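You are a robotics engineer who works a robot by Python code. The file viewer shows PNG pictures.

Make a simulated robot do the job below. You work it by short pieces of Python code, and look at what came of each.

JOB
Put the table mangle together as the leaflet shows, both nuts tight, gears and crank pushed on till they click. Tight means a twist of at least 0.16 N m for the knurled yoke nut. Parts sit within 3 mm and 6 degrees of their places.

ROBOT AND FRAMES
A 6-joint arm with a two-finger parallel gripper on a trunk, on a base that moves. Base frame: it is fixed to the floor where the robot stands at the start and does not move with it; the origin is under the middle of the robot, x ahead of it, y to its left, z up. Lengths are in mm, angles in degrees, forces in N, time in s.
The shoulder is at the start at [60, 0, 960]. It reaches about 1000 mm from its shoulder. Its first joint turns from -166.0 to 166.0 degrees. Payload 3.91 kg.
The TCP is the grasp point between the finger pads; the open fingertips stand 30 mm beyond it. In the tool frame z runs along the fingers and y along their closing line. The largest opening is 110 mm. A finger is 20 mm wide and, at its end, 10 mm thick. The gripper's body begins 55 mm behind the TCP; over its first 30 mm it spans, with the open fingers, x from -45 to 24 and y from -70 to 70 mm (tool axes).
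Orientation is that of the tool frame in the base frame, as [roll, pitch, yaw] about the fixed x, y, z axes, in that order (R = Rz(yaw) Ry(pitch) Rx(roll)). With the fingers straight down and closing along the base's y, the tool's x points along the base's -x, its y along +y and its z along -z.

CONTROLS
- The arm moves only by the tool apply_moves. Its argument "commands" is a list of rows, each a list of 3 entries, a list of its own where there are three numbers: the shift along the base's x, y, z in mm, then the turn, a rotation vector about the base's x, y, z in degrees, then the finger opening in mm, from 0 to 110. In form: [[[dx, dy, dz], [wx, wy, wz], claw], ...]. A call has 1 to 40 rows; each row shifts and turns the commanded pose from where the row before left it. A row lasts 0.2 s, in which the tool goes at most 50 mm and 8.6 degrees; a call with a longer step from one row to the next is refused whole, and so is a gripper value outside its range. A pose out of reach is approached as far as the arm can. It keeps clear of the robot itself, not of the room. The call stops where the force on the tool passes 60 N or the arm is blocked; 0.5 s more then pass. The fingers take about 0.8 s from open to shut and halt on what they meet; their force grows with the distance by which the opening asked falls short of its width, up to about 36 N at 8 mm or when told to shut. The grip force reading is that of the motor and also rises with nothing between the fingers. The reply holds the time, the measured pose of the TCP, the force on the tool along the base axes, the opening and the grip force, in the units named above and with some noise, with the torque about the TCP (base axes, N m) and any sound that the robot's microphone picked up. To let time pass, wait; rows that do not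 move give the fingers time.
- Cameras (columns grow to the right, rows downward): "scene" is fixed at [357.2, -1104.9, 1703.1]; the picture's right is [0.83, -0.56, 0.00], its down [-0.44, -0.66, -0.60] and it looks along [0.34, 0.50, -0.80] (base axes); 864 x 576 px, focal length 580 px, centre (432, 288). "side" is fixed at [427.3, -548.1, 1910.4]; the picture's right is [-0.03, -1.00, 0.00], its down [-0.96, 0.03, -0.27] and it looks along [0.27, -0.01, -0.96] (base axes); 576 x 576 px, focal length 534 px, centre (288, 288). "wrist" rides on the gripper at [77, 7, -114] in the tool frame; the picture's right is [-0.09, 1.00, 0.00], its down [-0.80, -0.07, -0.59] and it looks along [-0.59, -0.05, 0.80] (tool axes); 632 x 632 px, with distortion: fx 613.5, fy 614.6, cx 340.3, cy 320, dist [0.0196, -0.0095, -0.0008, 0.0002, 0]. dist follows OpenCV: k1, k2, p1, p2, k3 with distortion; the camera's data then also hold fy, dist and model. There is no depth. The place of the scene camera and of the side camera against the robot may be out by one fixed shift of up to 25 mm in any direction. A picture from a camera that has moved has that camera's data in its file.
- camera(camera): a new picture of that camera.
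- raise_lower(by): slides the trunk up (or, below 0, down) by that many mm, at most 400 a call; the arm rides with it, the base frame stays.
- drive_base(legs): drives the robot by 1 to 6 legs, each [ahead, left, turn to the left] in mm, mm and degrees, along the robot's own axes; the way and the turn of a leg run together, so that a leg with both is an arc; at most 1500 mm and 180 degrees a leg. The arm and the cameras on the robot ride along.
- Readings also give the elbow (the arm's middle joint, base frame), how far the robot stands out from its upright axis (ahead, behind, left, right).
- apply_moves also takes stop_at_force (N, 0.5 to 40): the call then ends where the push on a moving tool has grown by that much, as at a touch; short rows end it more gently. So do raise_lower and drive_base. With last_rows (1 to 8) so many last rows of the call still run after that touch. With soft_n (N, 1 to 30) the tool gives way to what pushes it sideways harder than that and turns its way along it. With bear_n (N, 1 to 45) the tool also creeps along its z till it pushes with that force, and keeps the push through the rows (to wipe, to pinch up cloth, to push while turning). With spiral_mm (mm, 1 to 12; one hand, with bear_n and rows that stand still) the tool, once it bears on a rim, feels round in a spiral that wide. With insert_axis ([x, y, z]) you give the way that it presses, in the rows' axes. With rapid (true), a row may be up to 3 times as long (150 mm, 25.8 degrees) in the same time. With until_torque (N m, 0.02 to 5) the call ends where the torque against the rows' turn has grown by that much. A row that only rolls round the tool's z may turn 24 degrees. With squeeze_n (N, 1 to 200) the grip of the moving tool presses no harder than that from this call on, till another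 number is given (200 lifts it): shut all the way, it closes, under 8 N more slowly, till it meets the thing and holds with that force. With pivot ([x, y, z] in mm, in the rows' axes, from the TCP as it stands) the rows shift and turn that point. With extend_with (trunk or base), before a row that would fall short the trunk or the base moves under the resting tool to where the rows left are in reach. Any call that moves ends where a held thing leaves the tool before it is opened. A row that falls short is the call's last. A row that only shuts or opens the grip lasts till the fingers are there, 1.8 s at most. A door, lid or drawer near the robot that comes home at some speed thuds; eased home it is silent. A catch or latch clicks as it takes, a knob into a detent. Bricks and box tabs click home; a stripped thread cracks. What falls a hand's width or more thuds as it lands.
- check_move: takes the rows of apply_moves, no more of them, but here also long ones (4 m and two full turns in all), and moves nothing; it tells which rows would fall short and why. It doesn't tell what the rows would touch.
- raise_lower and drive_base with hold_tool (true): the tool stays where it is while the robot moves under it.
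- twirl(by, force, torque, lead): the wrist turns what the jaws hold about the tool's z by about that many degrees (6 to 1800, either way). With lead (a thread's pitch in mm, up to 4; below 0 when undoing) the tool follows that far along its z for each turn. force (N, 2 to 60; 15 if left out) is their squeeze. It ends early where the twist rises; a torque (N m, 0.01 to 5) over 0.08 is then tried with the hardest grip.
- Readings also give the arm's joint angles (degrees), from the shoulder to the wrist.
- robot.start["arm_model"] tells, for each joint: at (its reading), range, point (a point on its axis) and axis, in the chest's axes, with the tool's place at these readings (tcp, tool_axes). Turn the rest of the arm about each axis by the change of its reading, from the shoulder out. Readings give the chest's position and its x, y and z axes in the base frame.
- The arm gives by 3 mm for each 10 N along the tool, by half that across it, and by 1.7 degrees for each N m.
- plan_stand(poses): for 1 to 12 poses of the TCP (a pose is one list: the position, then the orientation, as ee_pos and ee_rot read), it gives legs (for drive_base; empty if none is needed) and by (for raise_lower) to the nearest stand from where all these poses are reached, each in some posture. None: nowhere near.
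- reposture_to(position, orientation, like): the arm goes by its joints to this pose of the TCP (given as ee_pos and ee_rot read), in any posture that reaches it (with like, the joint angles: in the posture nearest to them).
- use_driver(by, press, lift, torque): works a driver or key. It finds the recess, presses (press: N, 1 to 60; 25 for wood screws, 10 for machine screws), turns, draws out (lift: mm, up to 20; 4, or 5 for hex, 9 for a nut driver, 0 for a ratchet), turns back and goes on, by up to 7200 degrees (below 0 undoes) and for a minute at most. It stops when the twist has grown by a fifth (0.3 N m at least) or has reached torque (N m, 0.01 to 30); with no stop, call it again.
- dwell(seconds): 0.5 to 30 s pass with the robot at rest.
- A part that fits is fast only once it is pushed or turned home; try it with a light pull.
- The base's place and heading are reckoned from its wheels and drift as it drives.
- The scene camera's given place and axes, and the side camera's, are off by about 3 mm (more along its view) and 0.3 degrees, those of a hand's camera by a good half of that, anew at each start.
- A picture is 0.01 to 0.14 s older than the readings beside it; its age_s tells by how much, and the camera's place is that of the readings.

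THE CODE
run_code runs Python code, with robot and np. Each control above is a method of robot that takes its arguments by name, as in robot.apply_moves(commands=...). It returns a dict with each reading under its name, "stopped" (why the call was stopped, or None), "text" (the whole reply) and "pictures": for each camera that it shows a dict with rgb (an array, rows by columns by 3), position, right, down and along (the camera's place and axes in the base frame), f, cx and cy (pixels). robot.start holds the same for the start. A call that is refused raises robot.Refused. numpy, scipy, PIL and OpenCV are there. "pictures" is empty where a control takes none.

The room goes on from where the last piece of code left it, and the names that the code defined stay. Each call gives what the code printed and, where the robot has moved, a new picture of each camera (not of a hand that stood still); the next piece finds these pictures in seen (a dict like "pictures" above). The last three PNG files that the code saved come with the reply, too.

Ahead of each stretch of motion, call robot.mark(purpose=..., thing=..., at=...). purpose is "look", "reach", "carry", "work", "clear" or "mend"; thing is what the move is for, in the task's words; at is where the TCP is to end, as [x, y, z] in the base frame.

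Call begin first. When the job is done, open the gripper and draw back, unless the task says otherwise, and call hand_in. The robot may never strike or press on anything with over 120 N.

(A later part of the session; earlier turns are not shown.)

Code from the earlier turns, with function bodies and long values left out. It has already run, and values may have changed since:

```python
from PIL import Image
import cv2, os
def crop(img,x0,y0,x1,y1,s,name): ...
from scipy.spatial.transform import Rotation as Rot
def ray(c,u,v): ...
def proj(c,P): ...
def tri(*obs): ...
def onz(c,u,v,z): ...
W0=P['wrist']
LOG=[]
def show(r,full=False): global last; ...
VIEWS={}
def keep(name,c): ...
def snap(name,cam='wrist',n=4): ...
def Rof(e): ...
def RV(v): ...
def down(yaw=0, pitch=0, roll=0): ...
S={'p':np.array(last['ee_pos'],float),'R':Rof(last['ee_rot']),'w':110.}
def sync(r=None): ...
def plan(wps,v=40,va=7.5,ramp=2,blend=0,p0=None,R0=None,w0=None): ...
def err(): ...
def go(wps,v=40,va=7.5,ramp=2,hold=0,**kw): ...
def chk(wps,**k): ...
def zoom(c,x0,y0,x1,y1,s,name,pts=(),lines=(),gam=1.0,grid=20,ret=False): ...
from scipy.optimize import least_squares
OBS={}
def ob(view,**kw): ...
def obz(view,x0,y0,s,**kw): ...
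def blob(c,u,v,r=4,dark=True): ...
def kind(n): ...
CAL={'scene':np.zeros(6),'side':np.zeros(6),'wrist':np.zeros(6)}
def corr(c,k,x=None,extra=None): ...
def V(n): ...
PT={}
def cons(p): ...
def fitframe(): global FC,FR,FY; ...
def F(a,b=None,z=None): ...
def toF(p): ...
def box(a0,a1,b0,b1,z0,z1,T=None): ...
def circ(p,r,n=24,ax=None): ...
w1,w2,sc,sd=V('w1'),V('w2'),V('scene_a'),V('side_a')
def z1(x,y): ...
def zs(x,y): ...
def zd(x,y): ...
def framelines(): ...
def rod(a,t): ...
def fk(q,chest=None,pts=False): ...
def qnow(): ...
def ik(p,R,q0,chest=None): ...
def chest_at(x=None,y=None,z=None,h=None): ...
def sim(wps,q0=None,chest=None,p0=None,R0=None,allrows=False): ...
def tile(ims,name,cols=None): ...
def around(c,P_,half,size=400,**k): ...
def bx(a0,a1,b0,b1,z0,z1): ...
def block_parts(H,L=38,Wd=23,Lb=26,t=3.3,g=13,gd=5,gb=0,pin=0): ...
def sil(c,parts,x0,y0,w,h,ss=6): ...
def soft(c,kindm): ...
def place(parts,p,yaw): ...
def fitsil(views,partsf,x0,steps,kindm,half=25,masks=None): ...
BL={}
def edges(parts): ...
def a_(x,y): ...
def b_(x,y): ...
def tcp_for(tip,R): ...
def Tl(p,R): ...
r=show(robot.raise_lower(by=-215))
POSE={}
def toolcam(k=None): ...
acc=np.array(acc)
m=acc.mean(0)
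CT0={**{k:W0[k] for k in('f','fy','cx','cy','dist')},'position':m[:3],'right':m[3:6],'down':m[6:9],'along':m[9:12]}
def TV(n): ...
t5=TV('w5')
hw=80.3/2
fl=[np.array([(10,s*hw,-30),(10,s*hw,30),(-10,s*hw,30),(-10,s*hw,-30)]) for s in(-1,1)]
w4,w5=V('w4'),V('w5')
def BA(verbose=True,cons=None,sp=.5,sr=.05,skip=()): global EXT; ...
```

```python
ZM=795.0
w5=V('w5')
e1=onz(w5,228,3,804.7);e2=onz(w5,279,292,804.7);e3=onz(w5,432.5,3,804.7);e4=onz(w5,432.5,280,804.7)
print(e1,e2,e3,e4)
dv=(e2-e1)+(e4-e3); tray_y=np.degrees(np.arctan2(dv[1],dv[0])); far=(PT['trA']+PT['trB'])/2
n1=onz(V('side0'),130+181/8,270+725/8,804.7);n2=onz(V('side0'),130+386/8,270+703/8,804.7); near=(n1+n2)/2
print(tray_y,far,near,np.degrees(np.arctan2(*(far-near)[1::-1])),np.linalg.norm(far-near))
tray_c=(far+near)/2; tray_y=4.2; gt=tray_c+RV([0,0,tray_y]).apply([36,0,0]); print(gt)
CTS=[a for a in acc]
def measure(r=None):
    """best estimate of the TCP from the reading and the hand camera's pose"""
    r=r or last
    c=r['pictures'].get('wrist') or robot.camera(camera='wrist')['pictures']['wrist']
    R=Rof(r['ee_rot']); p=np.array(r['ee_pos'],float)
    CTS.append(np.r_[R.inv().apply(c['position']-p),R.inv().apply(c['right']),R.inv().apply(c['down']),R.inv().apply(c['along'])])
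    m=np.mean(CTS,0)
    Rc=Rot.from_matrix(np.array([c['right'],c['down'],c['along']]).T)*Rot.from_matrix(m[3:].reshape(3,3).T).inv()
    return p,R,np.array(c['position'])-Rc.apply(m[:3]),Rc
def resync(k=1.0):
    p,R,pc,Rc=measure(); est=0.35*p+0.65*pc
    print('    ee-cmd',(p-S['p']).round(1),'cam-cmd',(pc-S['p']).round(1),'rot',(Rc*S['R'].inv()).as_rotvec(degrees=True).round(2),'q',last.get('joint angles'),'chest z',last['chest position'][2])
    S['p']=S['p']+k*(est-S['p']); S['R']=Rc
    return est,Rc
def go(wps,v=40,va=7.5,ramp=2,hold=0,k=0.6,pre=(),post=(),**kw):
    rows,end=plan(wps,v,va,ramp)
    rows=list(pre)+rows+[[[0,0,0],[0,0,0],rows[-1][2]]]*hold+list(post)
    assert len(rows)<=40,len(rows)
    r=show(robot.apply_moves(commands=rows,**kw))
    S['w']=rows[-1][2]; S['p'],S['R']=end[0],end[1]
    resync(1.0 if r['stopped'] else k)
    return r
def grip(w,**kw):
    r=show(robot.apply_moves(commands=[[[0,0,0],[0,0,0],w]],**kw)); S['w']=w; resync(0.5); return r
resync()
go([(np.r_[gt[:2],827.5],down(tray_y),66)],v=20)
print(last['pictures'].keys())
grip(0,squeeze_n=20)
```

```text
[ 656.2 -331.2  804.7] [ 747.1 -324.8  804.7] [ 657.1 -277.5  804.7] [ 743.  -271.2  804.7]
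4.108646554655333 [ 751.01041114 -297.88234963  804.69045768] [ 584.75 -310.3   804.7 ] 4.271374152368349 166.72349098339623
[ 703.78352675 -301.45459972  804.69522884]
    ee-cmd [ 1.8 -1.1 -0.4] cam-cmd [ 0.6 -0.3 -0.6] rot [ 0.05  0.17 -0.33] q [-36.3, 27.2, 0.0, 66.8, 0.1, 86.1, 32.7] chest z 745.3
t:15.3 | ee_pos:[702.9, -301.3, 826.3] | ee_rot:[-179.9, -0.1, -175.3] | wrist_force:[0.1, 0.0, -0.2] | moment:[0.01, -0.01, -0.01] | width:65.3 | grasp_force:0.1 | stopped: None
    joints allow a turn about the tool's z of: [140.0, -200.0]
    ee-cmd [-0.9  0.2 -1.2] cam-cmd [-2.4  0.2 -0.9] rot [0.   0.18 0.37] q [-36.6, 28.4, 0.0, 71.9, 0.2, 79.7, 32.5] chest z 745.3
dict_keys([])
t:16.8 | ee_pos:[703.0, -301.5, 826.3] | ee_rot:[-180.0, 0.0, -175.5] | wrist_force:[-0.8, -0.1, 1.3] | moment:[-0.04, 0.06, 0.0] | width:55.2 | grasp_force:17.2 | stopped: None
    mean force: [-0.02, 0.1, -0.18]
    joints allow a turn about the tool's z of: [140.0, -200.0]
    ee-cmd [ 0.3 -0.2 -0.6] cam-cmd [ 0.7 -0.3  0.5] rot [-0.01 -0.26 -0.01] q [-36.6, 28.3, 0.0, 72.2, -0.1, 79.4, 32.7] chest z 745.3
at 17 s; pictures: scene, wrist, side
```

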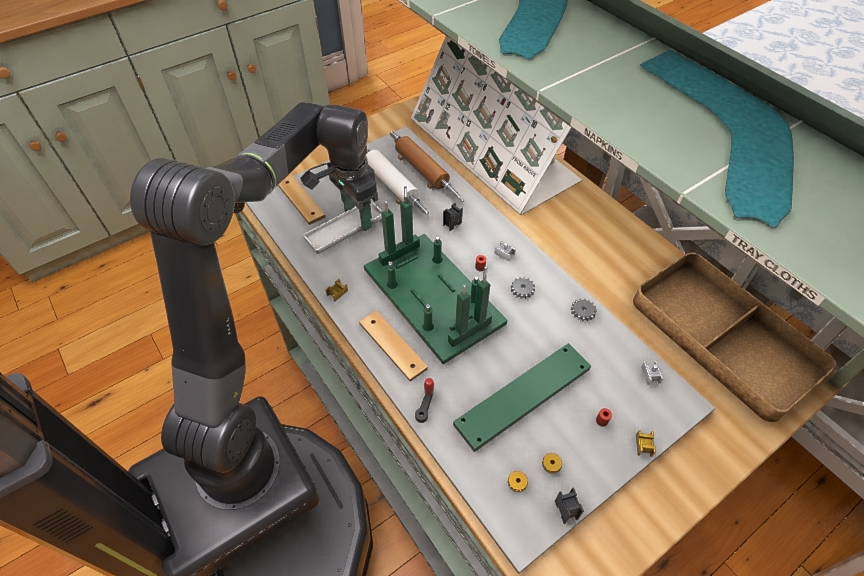

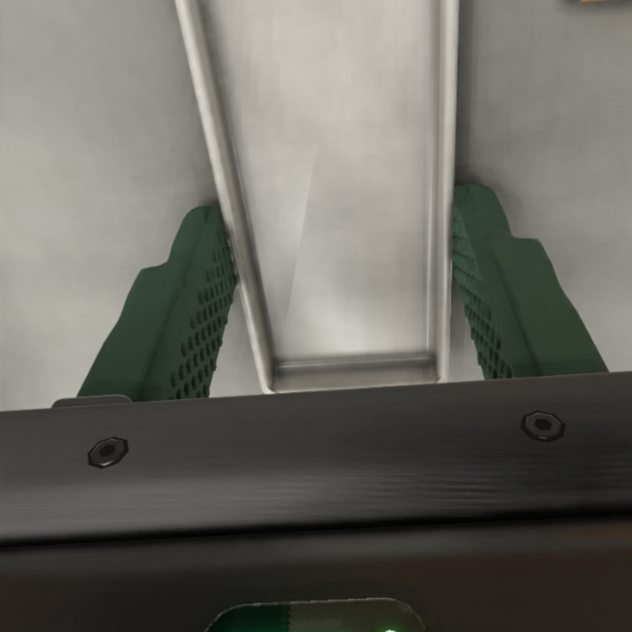

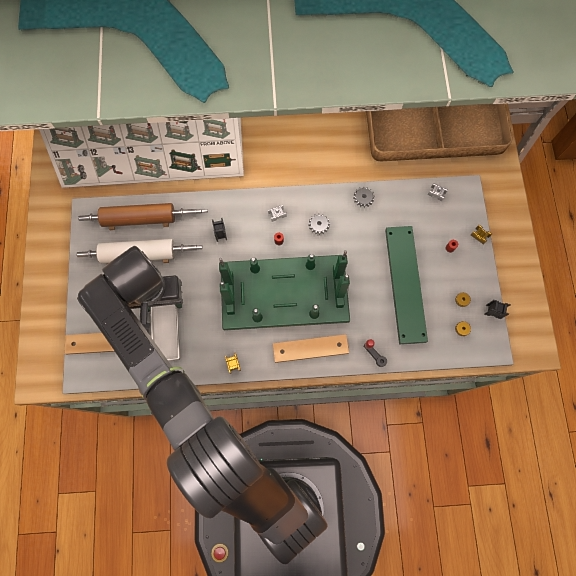

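```python
import json,glob
fs=sorted(glob.glob('pics/*_wrist.png'))[-4:]
for f in fs:
    j=json.load(open(f.replace('.png','.json'))); print(f,j.get('position'),j.get('along'),j.get('right'),j.get('age_s'))
ims=[np.array(Image.open(f).convert('L')).astype(np.float32) for f in fs]
for a,b in zip(ims[:-1],ims[1:]):
    print([np.round(cv2.phaseCorrelate(cv2.GaussianBlur(a[y0:y1,x0:x1],(0,0),1),cv2.GaussianBlur(b[y0:y1,x0:x1],(0,0),1),cv2.createHanningWindow((x1-x0,y1-y0),cv2.CV_32F))[0],2).tolist() for x0,y0,x1,y1 in((0,0,160,170),(470,20,630,170),(290,320,420,378))])
tile([Image.open(f).crop((500,0,632,60)).resize((660,300)) for f in fs[-3:]]+[Image.open(f).crop((250,335,382,395)).resize((660,300)) for f in fs[-3:]],'a.png',3)
```

```text
pics/072_wrist.png [627.5, -300.6, 984.8] [0.5923, -0.0096, -0.8057] [0.0171, 0.9999, 0.0006] 0.035
pics/074_wrist.png [623.9, -299.8, 942.0] [0.592, -0.0048, -0.8059] [0.0081, 1.0, 0.0] 0.038
pics/076_wrist.png [625.4, -300.2, 942.6] [0.5958, -0.005, -0.8031] [0.0081, 1.0, -0.0001] 0.032
pics/077_wrist.png [625.4, -300.2, 942.6] [0.5958, -0.005, -0.8031] [0.0081, 1.0, -0.0001] 0.032
[[-0.24, -0.21], [0.28, 0.23], [0.33, -0.01]]
[[-0.05, 0.11], [-8.8, 0.15], [0.93, -0.16]]
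[[-0.15, -0.0], [0.1, 0.1], [0.57, 0.04]]
at 17 s; pictures: a.png
```

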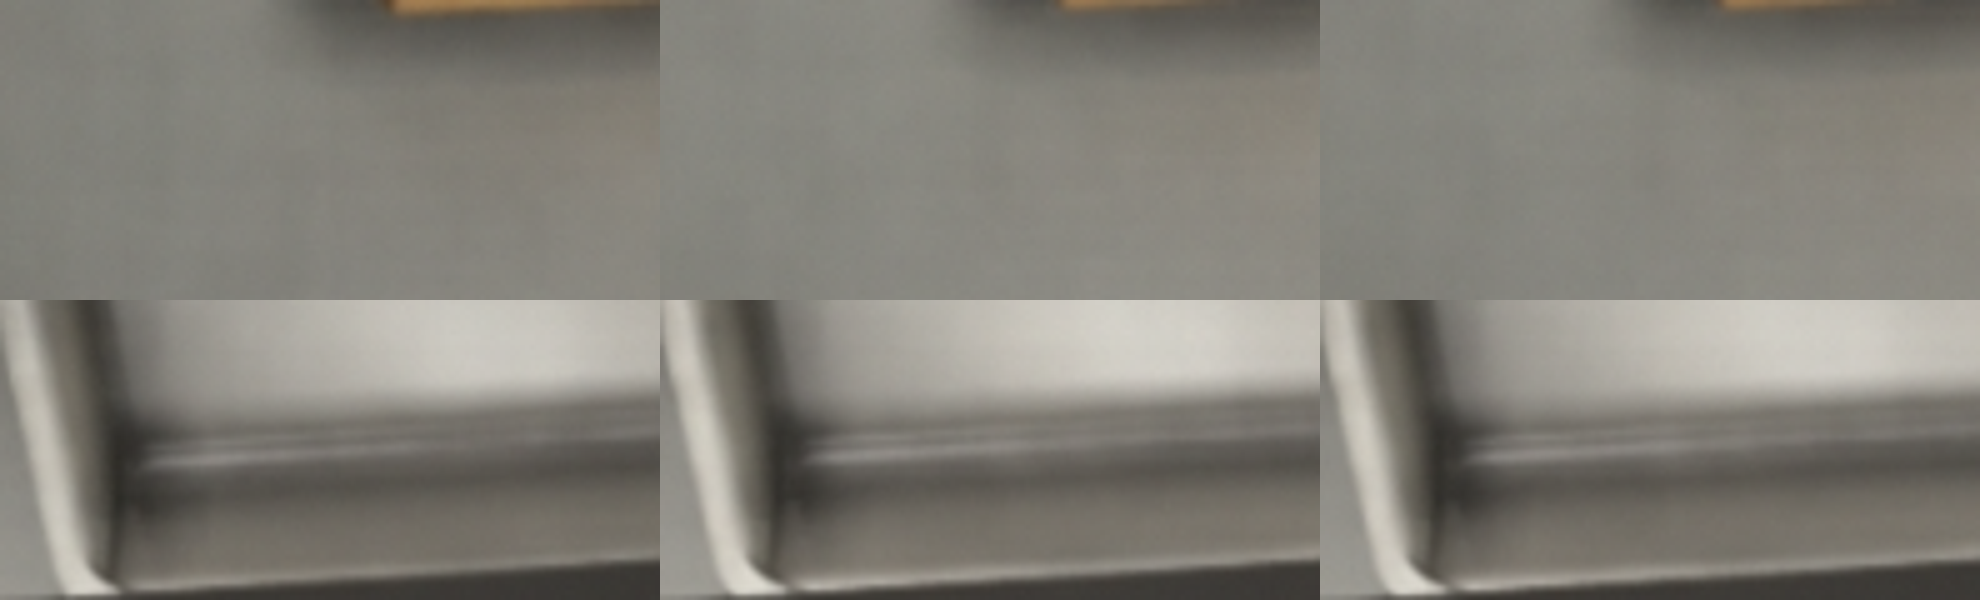

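```python
S['n']=2
def resync(stopped=False,quiet=False):
    p,R,pc,Rc=measure(); est=0.5*(p+pc); Rm=Rot.from_rotvec((Rc*R.inv()).as_rotvec()*.5)*R
    S['n']=1 if stopped else S['n']+1
    k=max(1/S['n'],0.25); kt=max(k,0.55)
    dp=est-S['p']; dr=(Rm*S['R'].inv()).as_rotvec()
    S['tp']=S['p']+kt*dp; S['tR']=Rot.from_rotvec(dr*max(kt,.7))*S['R']
    S['p']=S['p']+k*dp; S['R']=Rot.from_rotvec(dr*k)*S['R']
    if not quiet: print('    dev',dp.round(1),np.degrees(dr).round(2),'est',S['tp'].round(1),'F',toF(S['tp']).round(1),'q',qnow(),'chest z',last['chest position'][2])
def go(wps,v=40,va=7.5,ramp=2,hold=0,pre=(),post=(),**kw):
    rows,end=plan(wps,v,va,ramp)
    rows=list(pre)+rows+[[[0,0,0],[0,0,0],rows[-1][2]]]*hold+list(post)
    assert len(rows)<=40,len(rows)
    r=show(robot.apply_moves(commands=rows,**kw))
    S['w']=rows[-1][2]; S['p'],S['R']=end[0],end[1]
    resync(bool(r['stopped']) or any(k in kw for k in('soft_n','bear_n')))
    return r
def grip(w,**kw):
    r=show(robot.apply_moves(commands=[[[0,0,0],[0,0,0],w]],**kw)); S['w']=w; resync(); return r
def wsnap(name,n=4):
    c=snap(name,'wrist',n); m=np.mean(CTS,0); R=S['tR']
    c['position']=S['tp']+R.apply(m[:3]); A=(R*Rot.from_matrix(m[3:].reshape(3,3).T)).as_matrix(); c['right'],c['down'],c['along']=A.T
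    POSE[name]=(S['tp'].copy(),R,last['width']); return V(name)
def show(r,full=False):
    global last
    last=r
    print(f"t {r['t']} pos {r['ee_pos']} rot {r['ee_rot']} F {r['wrist_force']} M {r['moment']} w {r['width']} g {r['grasp_force']} | stopped: {r['stopped']}")
    skip=('t:','ee_pos','ee_rot','wrist_force','moment','width','grasp_force','elbow','trunk travel','robot x','stands out','chest','joint angles','joints allow')
    for l in r['text'].split('\n'):
        if full or not l.startswith(skip): print('   ',l)
    LOG.append({k:v for k,v in r.items() if k!='pictures'})
    return r
S['p']=np.array([703.0,-301.4,826.6]); S['R']=down(4.55)
Rp=down(FY+90); tp=F(0,35.2,866)
robot.mark(purpose='carry',thing='drip tray',at=F(0,35.2,843).round().tolist())
wps=[([703,-301.4,850],None,0,20),([706,-315,1000],down(45),0),([712,-370,1032],down(72),0),(F(0,50,1032),Rp,0),(F(0,35.2,1005),None,0),(tp,None,0,30)]
chk(wps)
go(wps)
w=wsnap('w6')
L=[];
for s in(-1,1): L+=box(s*28.5,s*33,-24,24,811,811)+box(-24,24,s*86,s*90.5,811,811)
zoom(w,0,0,632,420,2.2,'a.png',lines=L+[F(np.array([(0,-90,811),(0,90,811)]))],pts=[PT[k] for k in('pegFR','pegBR','pegFL','pegBL')],gam=.8)
```

```text
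21 every row is in reach
t 22.0 pos [722.5, -525.9, 869.2] rot [-179.9, -0.1, -88.1] F [-0.2, 0.6, -1.2] M [0.01, -0.01, -0.01] w 55.2 g 17.3 | stopped: None
    dev [ 1.5 -0.5  3. ] [-0.05 -0.12 -0.04] est [ 722.5 -524.6  867.7] F [  0.8  34.9 867.7] q [-11.3  20.8  75.6   0.1  83.4 -80.1] chest z 745.3
at 22 s; pictures: scene, wrist, side, a.png
```

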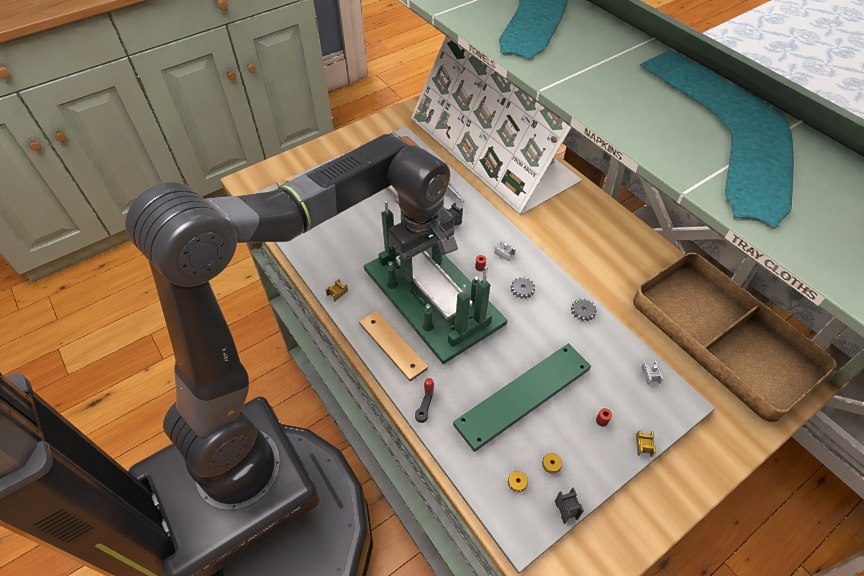

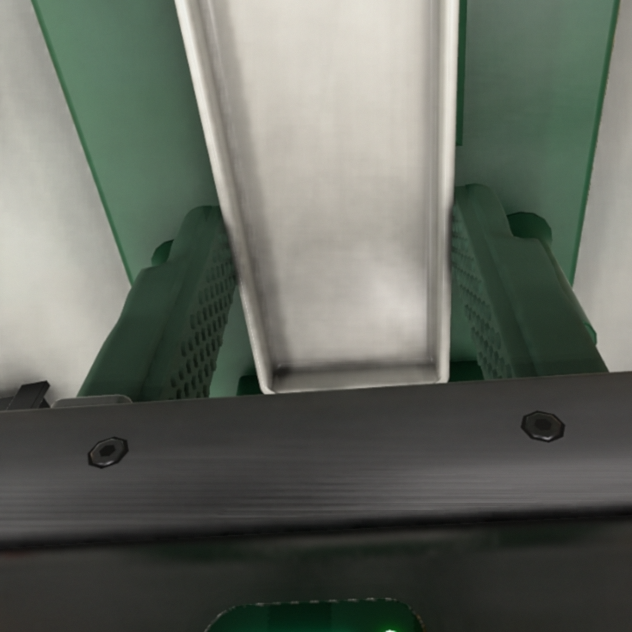

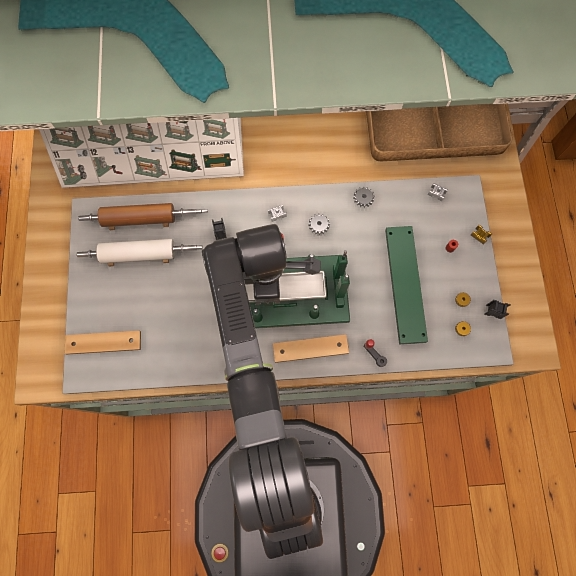

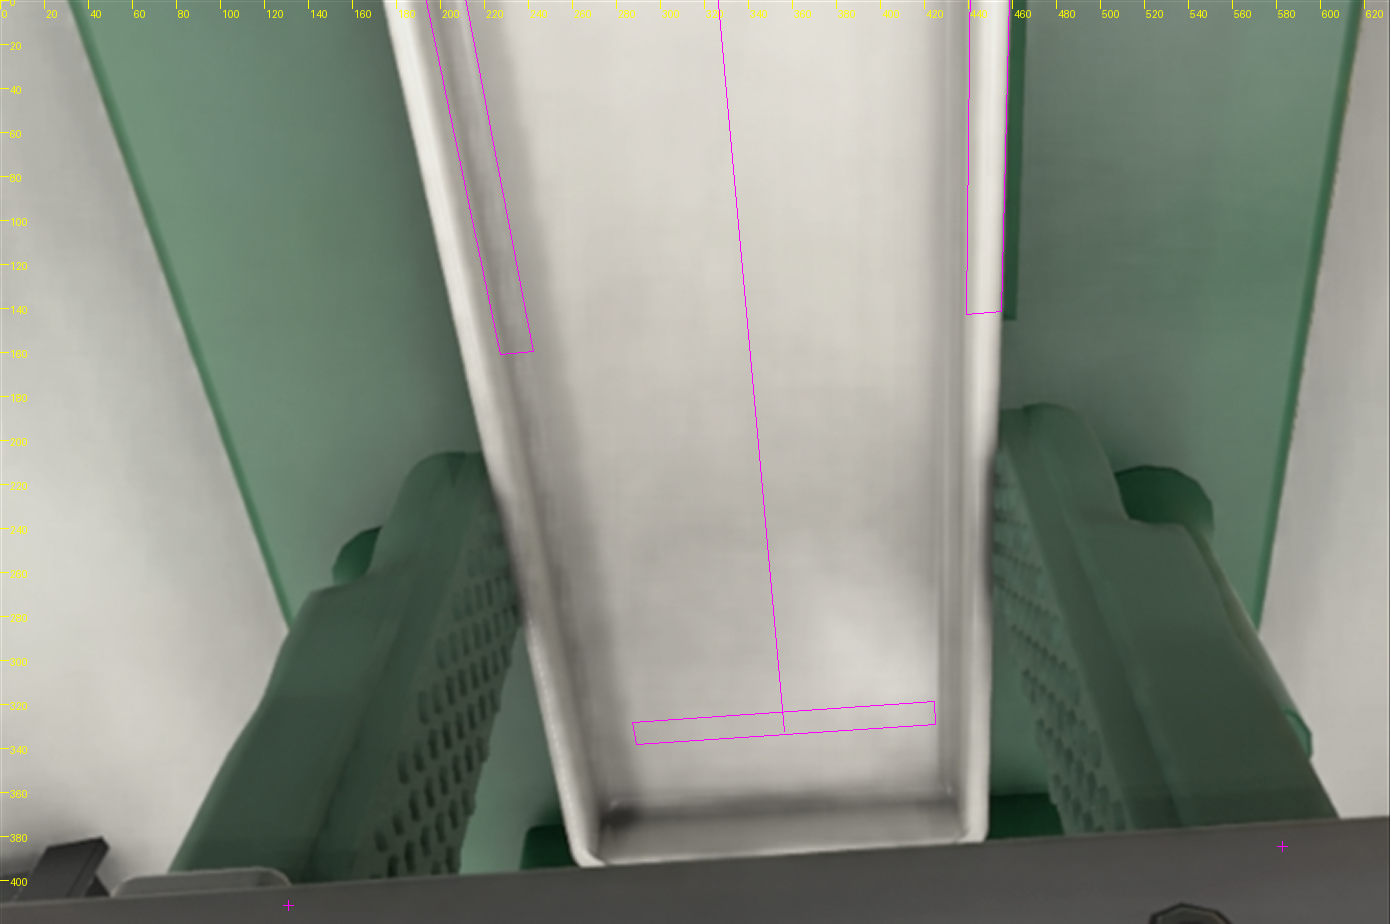

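```python
for uv in((32,2),(132,280),(617,2),(572,280),(461.5,145)): print(toF(onz(w,*uv,809.5)).round(1))
zt=S['tp'][2]-31.6+9.7
for uv in((179,3),(259,385),(453,3),(445,375),(350,386)): print('tray',toF(onz(w,*uv,zt)).round(1))
```

```text
[ 74.2 -20.7 809.5]
[ 73.2  62.7 809.5]
[-72.9  -7.8 809.5]
[-72.9  75.2 809.5]
[-35.   25.7 809.5]
tray [ 28.1 -22.4 845.8]
tray [ 29.3  80.5 845.8]
tray [-26.5 -17.7 845.8]
tray [-26.2  81.3 845.8]
tray [  2.2  83.2 845.8]
at 22 s; pictures: none, as the robot has not moved
```

```python
d=S['tp']-S['p']
go([(F(0,35.2,850),down(FY+90.4),0,10),(F(0,35.2,838),None,0,3)],ramp=1,stop_at_force=4)
```

```text
t 23.7 pos [722.1, -524.1, 847.6] rot [179.9, 0.0, -87.8] F [0.0, -2.1, -2.1] M [-0.05, 0.0, -0.05] w 55.2 g 17.2 | stopped: stopped in row 5: the force on the tool changed by as much as was asked; the commanded pose now lies on the row's line, as far along as the tool got
    stopped in row 5: the force on the tool changed by as much as was asked; the commanded pose now lies on the row's line, as far along as the tool got
    dev [0.2 0.1 9.9] [-0.02  0.09 -0.08] est [ 721.9 -524.2  847.9] F [  0.2  35.3 847.9] q [-11.4  21.5  78.3   0.   80.2 -80.4] chest z 744.2
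at 24 s; pictures: scene, wrist, side
```

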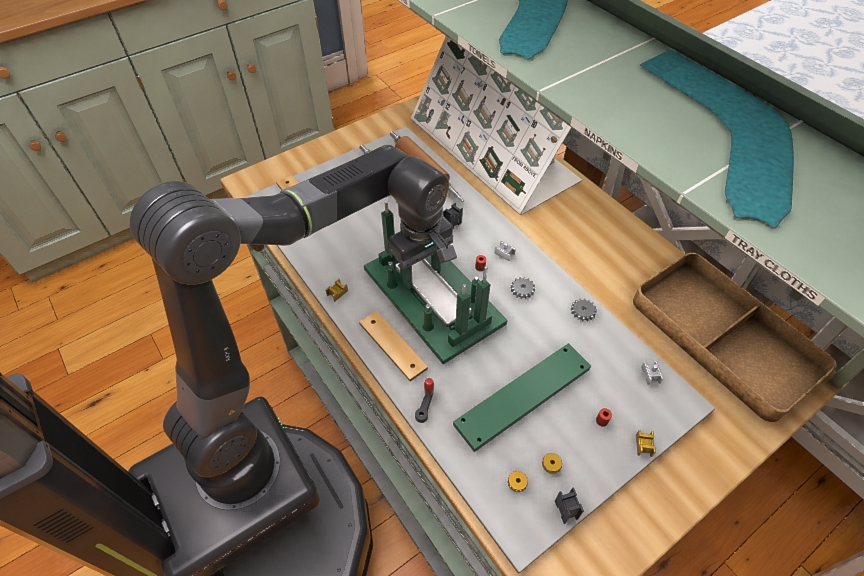

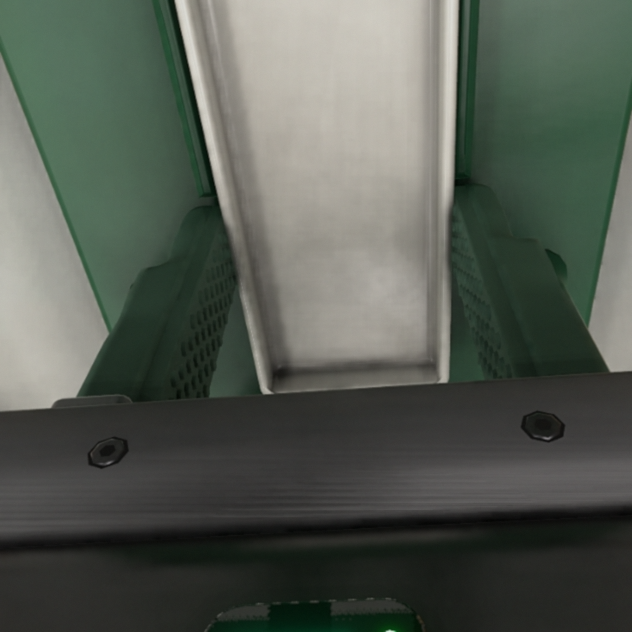

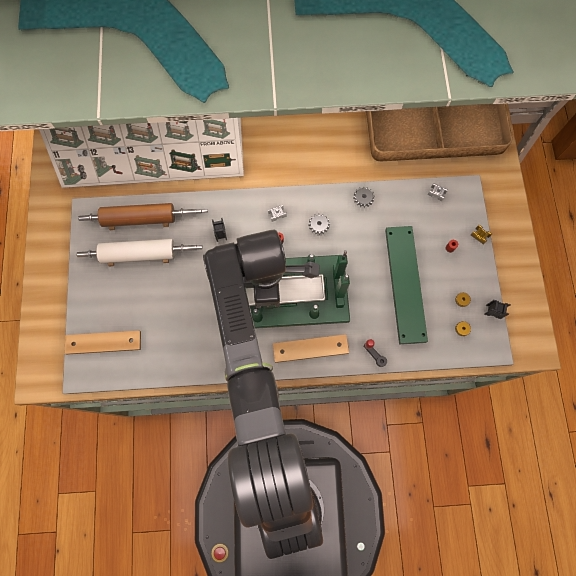

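```python
w=wsnap('w7')
for uv in((3,55),(108,335),(630,130),(590,320)): print(toF(onz(w,*uv,809.5)).round(1))
sd2=corr(snap('side_t','side'),'side'); sc2=corr(snap('scene_t','scene'),'scene')
tile([zoom(w,150,140,270,260,6,None,ret=True,gam=.6),zoom(w,410,130,530,250,6,None,ret=True,gam=.6),zoom(sd2,270,250,350,330,9,None,ret=True,gam=.8),zoom(sc2,390,250,480,340,8,None,ret=True,gam=.7)],'a.png',2)
```

```text
[ 75.5 -12.  809.5]
[ 76.5  70.9 809.5]
[-74.5  18.  809.5]
[-74.   77.4 809.5]
at 24 s; pictures: a.png
```

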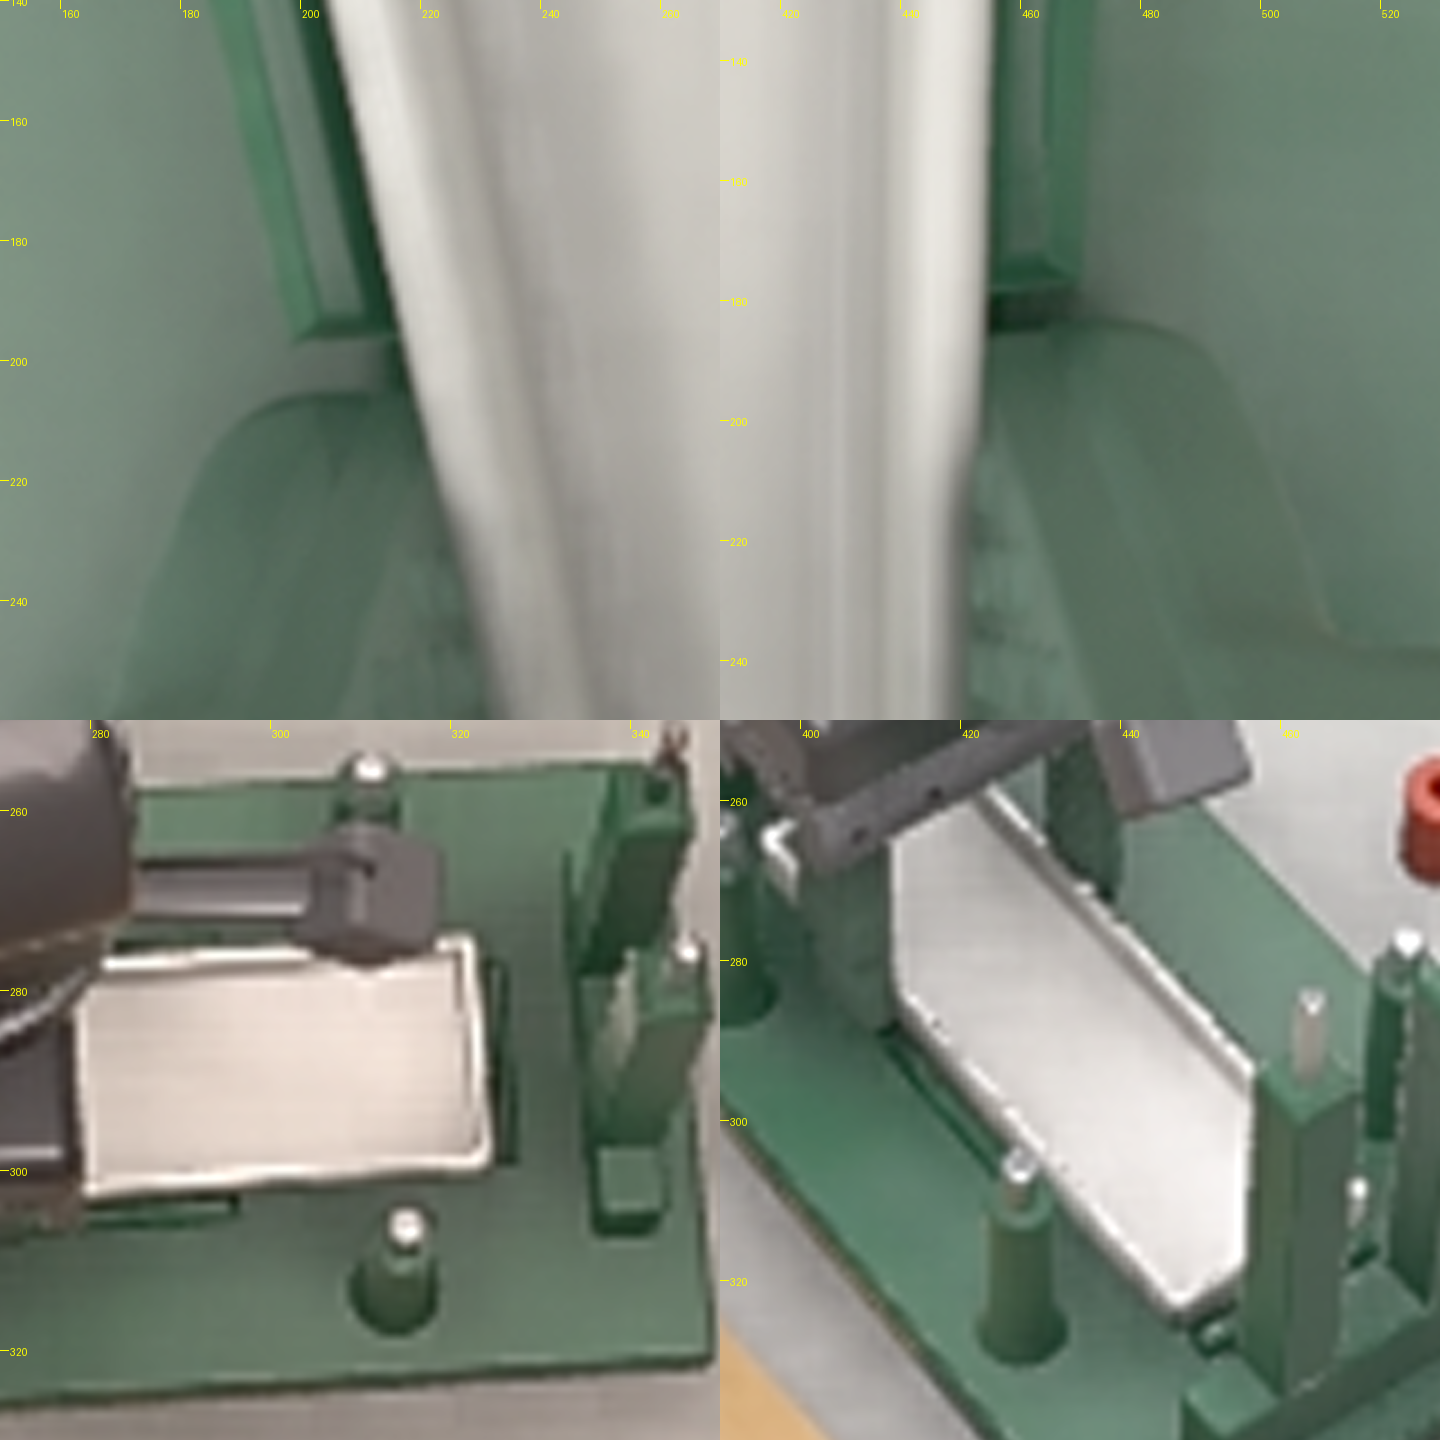

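```python
w1,w2,w7=V('w1'),V('w2'),V('w7'); sd,sc=V('side_a'),V('scene_a')
for n,o in dict(ribB=[(w1,290+1006/4,673/4),(w2,456/2,92/2),(w7,207,192.5)],ribF=[(w1,290+1041/4,303/4),(w7,459.5,173.5)],ribBfoot=[(w1,290+1015/4,651/4),(w2,462/2,78/2)],sillfoot=[(w1,290+151/4,326/4),(sc,350+718/7,180+1163/7)]).items():
    p,e=tri(*o);print(n,toF(p).round(1),e)
print('tray corner',toF(tri((sd2,270+483/9,250+(1160-720)/9),(sc2,390+(1180-720)/8,250+(1304-720)/8))[0]))
r=show(robot.dwell(seconds=0.6))
```

```text
ribB [ 32.4  22.9 816.4] [0.5, 1.2, 0.9]
ribF [-31.2  23.6 815.5] [0.3, 0.3]
ribBfoot [ 28.5  25.  815.1] [0.6, 0.6]
sillfoot [ -43.7 -122.1  814.9] [0.1, 0.1]
tray corner [-26.34015832 -82.31728313 824.9       ]
t 24.3 pos [722.0, -524.0, 847.8] rot [-179.9, -0.1, -87.7] F [2.5, -4.2, -0.5] M [-0.12, -0.08, -0.04] w 55.2 g 17.3 | stopped: None
    mean force: [1.53, -3.22, -1.5]
at 24 s; pictures: scene, wrist, side
```

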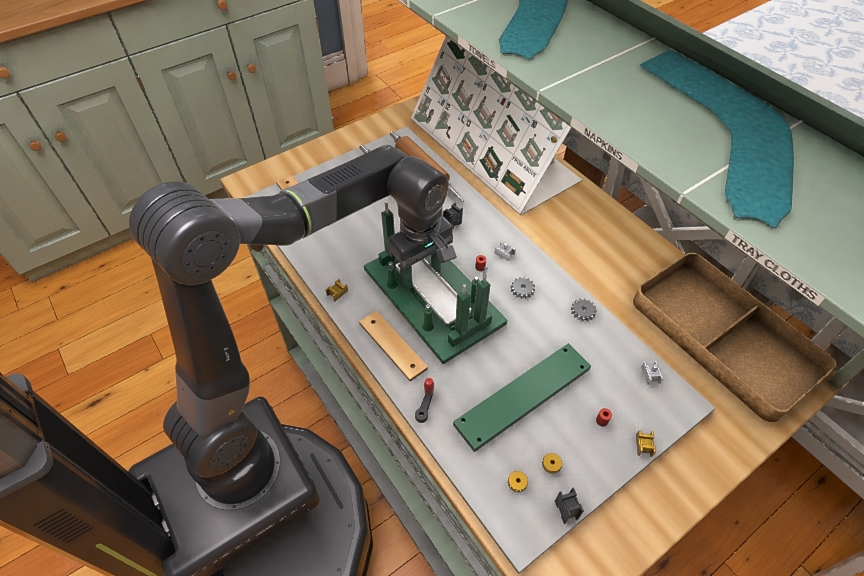

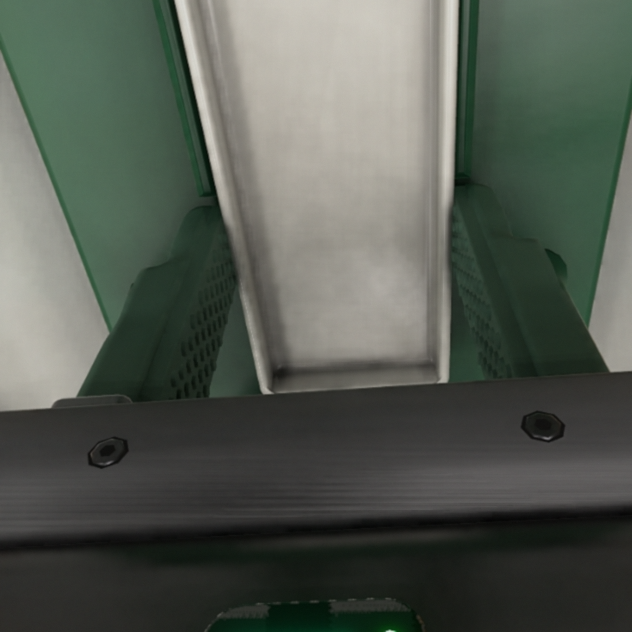

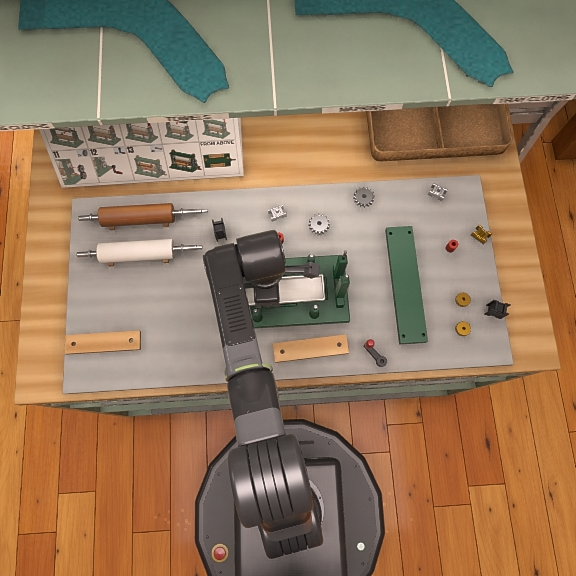

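```python
robot.mark(purpose='clear',thing='drip tray',at=[722,-524,915])
grip(63)
p0=S['p'].copy()
go([(p0+[0,0,25],None,63,25),(p0+[-5,0,68],None,63)],ramp=1) if False else None
robot.mark(purpose='reach',thing='brass bearing',at=[554,-454,826])
wps=[(p0+[0,0,25],None,63,25),(p0+[-5,0,70],None,63),([650,-525,930],down(60,0),55),([572,-455,890],down(16,14),50)]
sim(wps)
go(wps)
w=wsnap('w8')
x=BL['br1']
zoom(w,200,0,480,280,4,'a.png',lines=edges(place(block_parts(16,L=35,Wd=23),[x[0],x[1],ZM],x[2])),gam=.8)
```

```text
t 26.0 pos [722.0, -523.6, 847.8] rot [-179.9, -0.2, -87.7] F [0.2, -0.4, 0.0] M [0.02, 0.04, 0.0] w 63.7 g 0.0 | stopped: None
    mean force: [0.08, -1.11, -0.56]
    dev [ 0.1  0.6 -0.3] [-0.21 -0.17  0.01] est [ 721.9 -523.9  847.7] F [  0.3  35.6 847.7] q [-11.5  21.5  78.4  -0.2  80.1 -80.1] chest z 744.3
[ 722. -524.  873.] q [-11.  21.  75.  -0.  84. -80.] min|J5| 80.0 maxstep 4.0    wrist [ 722. -523. 1078.] elbow [ 363. -533. 1164.]
[ 717. -524.  918.] q [-12.  19.  70.  -0.  91. -80.] min|J5| 84.0 maxstep 2.0    wrist [ 717. -523. 1123.] elbow [ 351. -535. 1167.]
[ 650. -525.  930.] q [-13.  10.  79.   0.  91. -46.] min|J5| 91.0 maxstep 4.0    wrist [ 650. -525. 1135.] elbow [ 284. -549. 1177.]
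[ 572. -455.  890.] q [-31.  -4. 100.  -4.  71.  16.] min|J5| 71.0 maxstep 6.0    wrist [ 524. -469. 1089.] elbow [ 189. -598. 1169.]
t 30.2 pos [572.1, -454.2, 890.0] rot [179.6, 14.4, -163.9] F [0.1, -0.4, 0.2] M [-0.02, 0.02, 0.02] w 50.6 g 0.0 | stopped: None
    dev [-0.   0.3 -0. ] [ 0.47 -0.26  0.2 ] est [ 572.  -454.8  890. ] F [-147.2  109.7  890. ] q [-31.   -4.6 100.3  -3.6  70.4  16.1] chest z 745.2
at 30 s; pictures: scene, wrist, side, a.png
```

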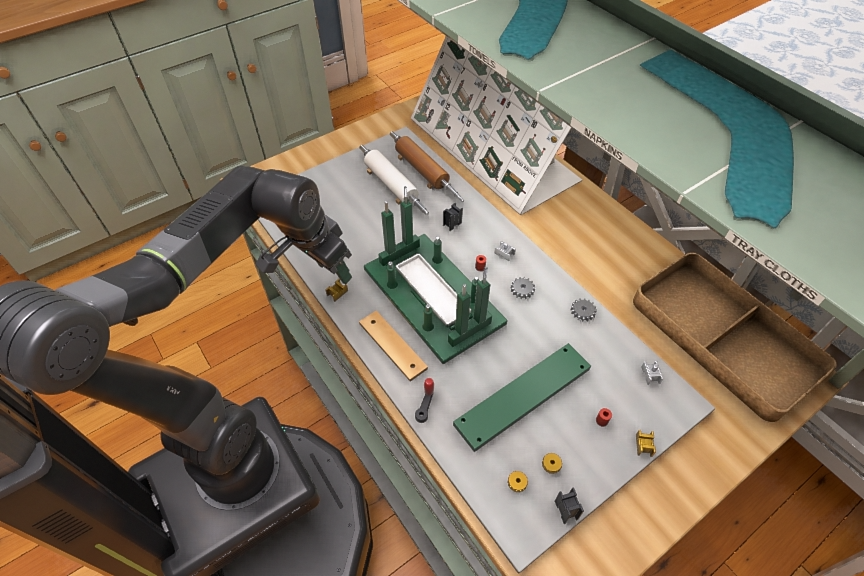

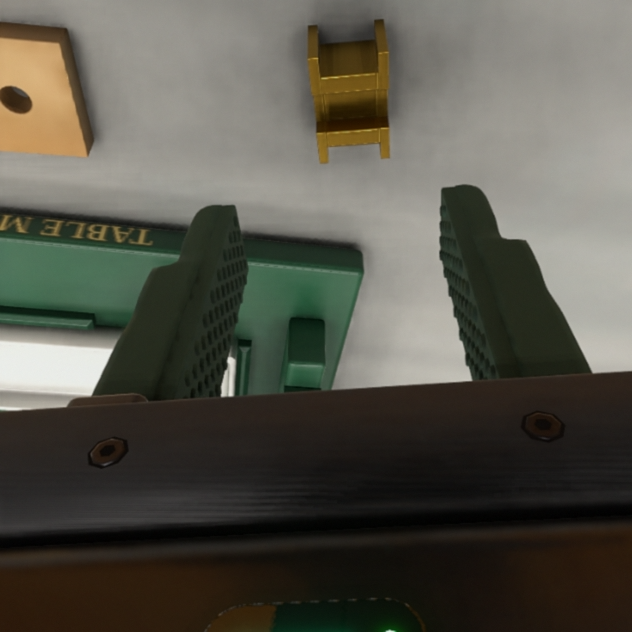

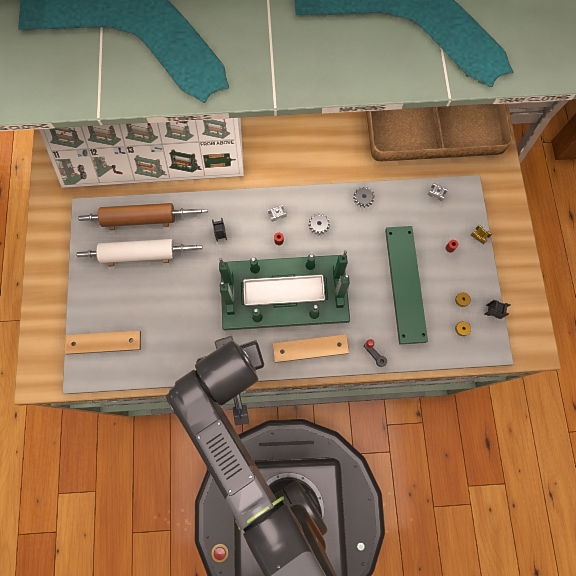

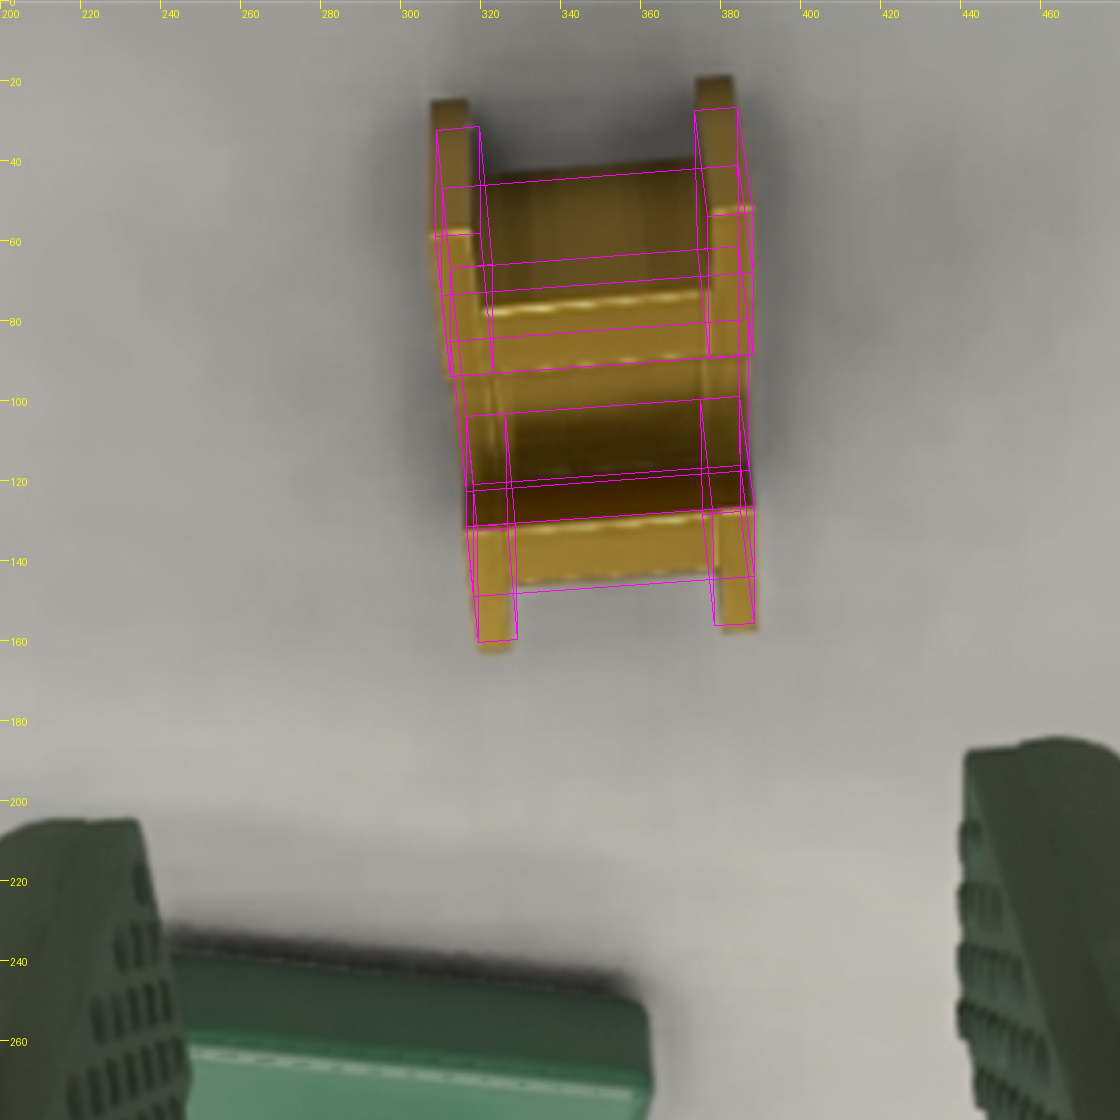

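```python
def fitpts(c,model,uv,x0,free):
    x0=np.array(x0,float)
    def full(y): x=x0.copy(); x[free]=y; return x
    s=least_squares(lambda y:(proj(c,model(full(y)))-uv).ravel(),x0[free]); return full(s.x),np.sqrt(np.mean(s.fun**2))
def Z(x0,y0,s,pts): return np.array(pts,float)/s+[x0,y0]
def mb(x):
    X,Y,yaw,H,L,W,Lb,t,z0=x; l,w=L/2,W/2
    p=[(-l,-w,0),(-l,-w+t,0),(-l,w,0),(-l,w-t,0),(-l,-w,H),(-l,-w+t,H),(-l,w,H),(-l,w-t,H),(l,-w,H),(l,-w+t,H),(l,w,H),(l,w-t,H),(-Lb/2,0,H),(Lb/2,0,H),(-Lb/2,0,0)]
    return RV([0,0,yaw]).apply(p)+[X,Y,z0]
uv=Z(200,0,4,[(430,101),(469,99),(733,76),(695,78),(432,233),(471,230),(754,207),(712,211),(479,654),(513,651),(759,630),(722,633),(590,303),(618,576),(585,166)])
for z0 in(793,795,797):
    x,e=fitpts(w,mb,uv,[574,-449,15,16,35,23,26,3,z0],list(range(8)));print(x.round(2),e)
sd,sc=V('side_a'),V('scene_a')
x2,cst=fitsil([sd,sc],lambda x:place(block_parts(x[4],L=35.7,Wd=23,Lb=24.5,t=3,gd=8),[x[0],x[1],x[3]],x[2]),[574,-449,15,795,19],[2,2,3,2,2],'brass');print(x2.round(2),cst)
print('board hole',blob(w,16,99,19) if False else '', toF(onz(w,*Z(200,0,4,[(640,1098)])[0],814.5)))
```

```text
[ 573.48 -449.09   15.52   20.04   35.8    23.09   23.53    2.92  793.  ] 0.43086716734159436
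[ 572.4  -449.38   15.52   19.82   35.42   22.85   23.28    2.89  795.  ] 0.430867167341585
[ 571.32 -449.68   15.52   19.61   35.05   22.6    23.03    2.86  797.  ] 0.4308671673415731
[ 573.42 -448.56   15.57  796.13   16.29] 42.45433044433594
board hole  [-76.55783721 131.20047896 814.5       ]
at 30 s; pictures: none, as the robot has not moved
```

```python
b1=np.array([573.0,-449.1,ZM]); y1=15.5; PIT=46
Rg=down(y1,PIT); tip=b1+RV([0,0,y1]).apply([-1,0,9.5]); pg=tcp_for(tip,Rg)
wps=[(pg+RV([0,0,y1]).apply([-6,0,22]),Rg,44),(pg,None,40,12)]
print(pg); sim(wps); chk(wps)
```

```text
[ 551.24103741 -455.13429438  825.33975111]
[ 545. -457.  847.] q [-41. -18. 131. -39.  30.  54.] min|J5| 30.0 maxstep 9.0    wrist [ 403. -496.  990.] elbow [ 124. -675. 1139.]
[ 551. -455.  825.] q [-38. -14. 134. -46.  23.  60.] min|J5| 23.0 maxstep 4.0    wrist [ 409. -495.  968.] elbow [ 138. -653. 1149.]
8 would fall short: row 3, 4, 5, 6 (row 3: the arm would meet the robot's body; short by 4.0 mm and 3.0 degrees; the last pose is in reach with the trunk moved by -50.0 mm; with extend_with the robot looks for a place from which the rows are in reach)
at 30 s; pictures: scene, wrist, side
```

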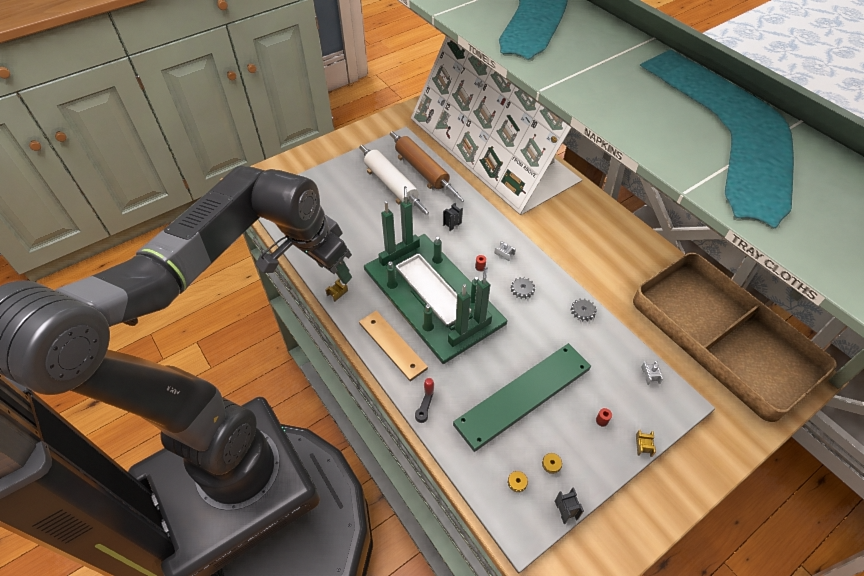

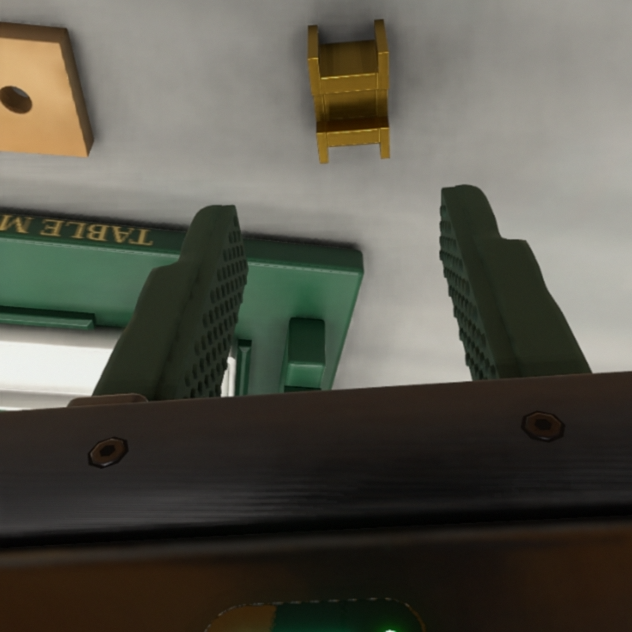

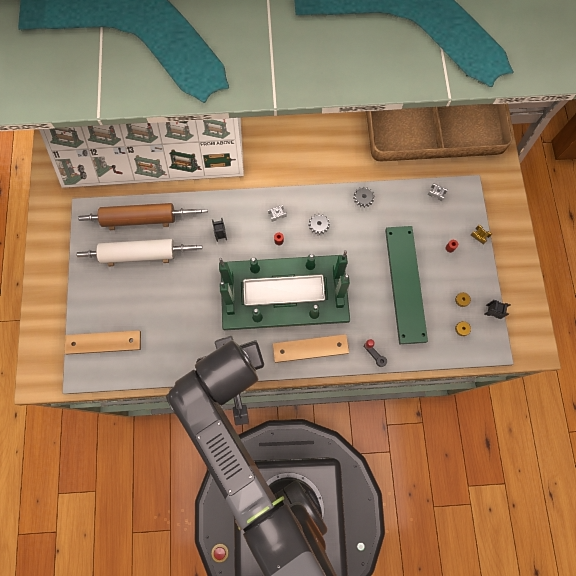

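```python
for dz in(50,60,70):
    chk([(pg+[0,0,dz],Rg,44)])
R2=down(FY,PIT)
chk([(pg+[0,0,60],Rg,44),(pg+[10,0,110],None,0),(tcp_for(F(-80,114.7,1000+60),R2),R2,0),(tcp_for(F(-1,114.7,1000+60),R2),R2,0),(tcp_for(F(-1,114.7,844+60),R2),R2,0)])
```

```text
6 would fall short: row 4, 5, 6 (row 4: the arm would meet the robot's body; short by 5.0 mm and 6.0 degrees; another posture of the arm reaches the last pose; with extend_with the robot looks for a place from which the rows are in reach)
6 would fall short: row 3, 4, 5, 6 (row 3: the arm would meet the robot's body; short by 2.0 mm and 3.0 degrees; another posture of the arm reaches the last pose; with extend_with the robot looks for a place from which the rows are in reach)
6 would fall short: row 3, 4, 5, 6 (row 3: the arm would meet the robot's body; short by 2.0 mm and 4.0 degrees; another posture of the arm reaches the last pose; with extend_with the robot looks for a place from which the rows are in reach)
17 would fall short: row 3, 4, 5, 6 (row 3: the arm would meet the robot's body; short by 3.0 mm and 5.0 degrees; another posture of the arm reaches the last pose; with extend_with the robot looks for a place from which the rows are in reach)
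at 30 s; pictures: scene, wrist, side
```

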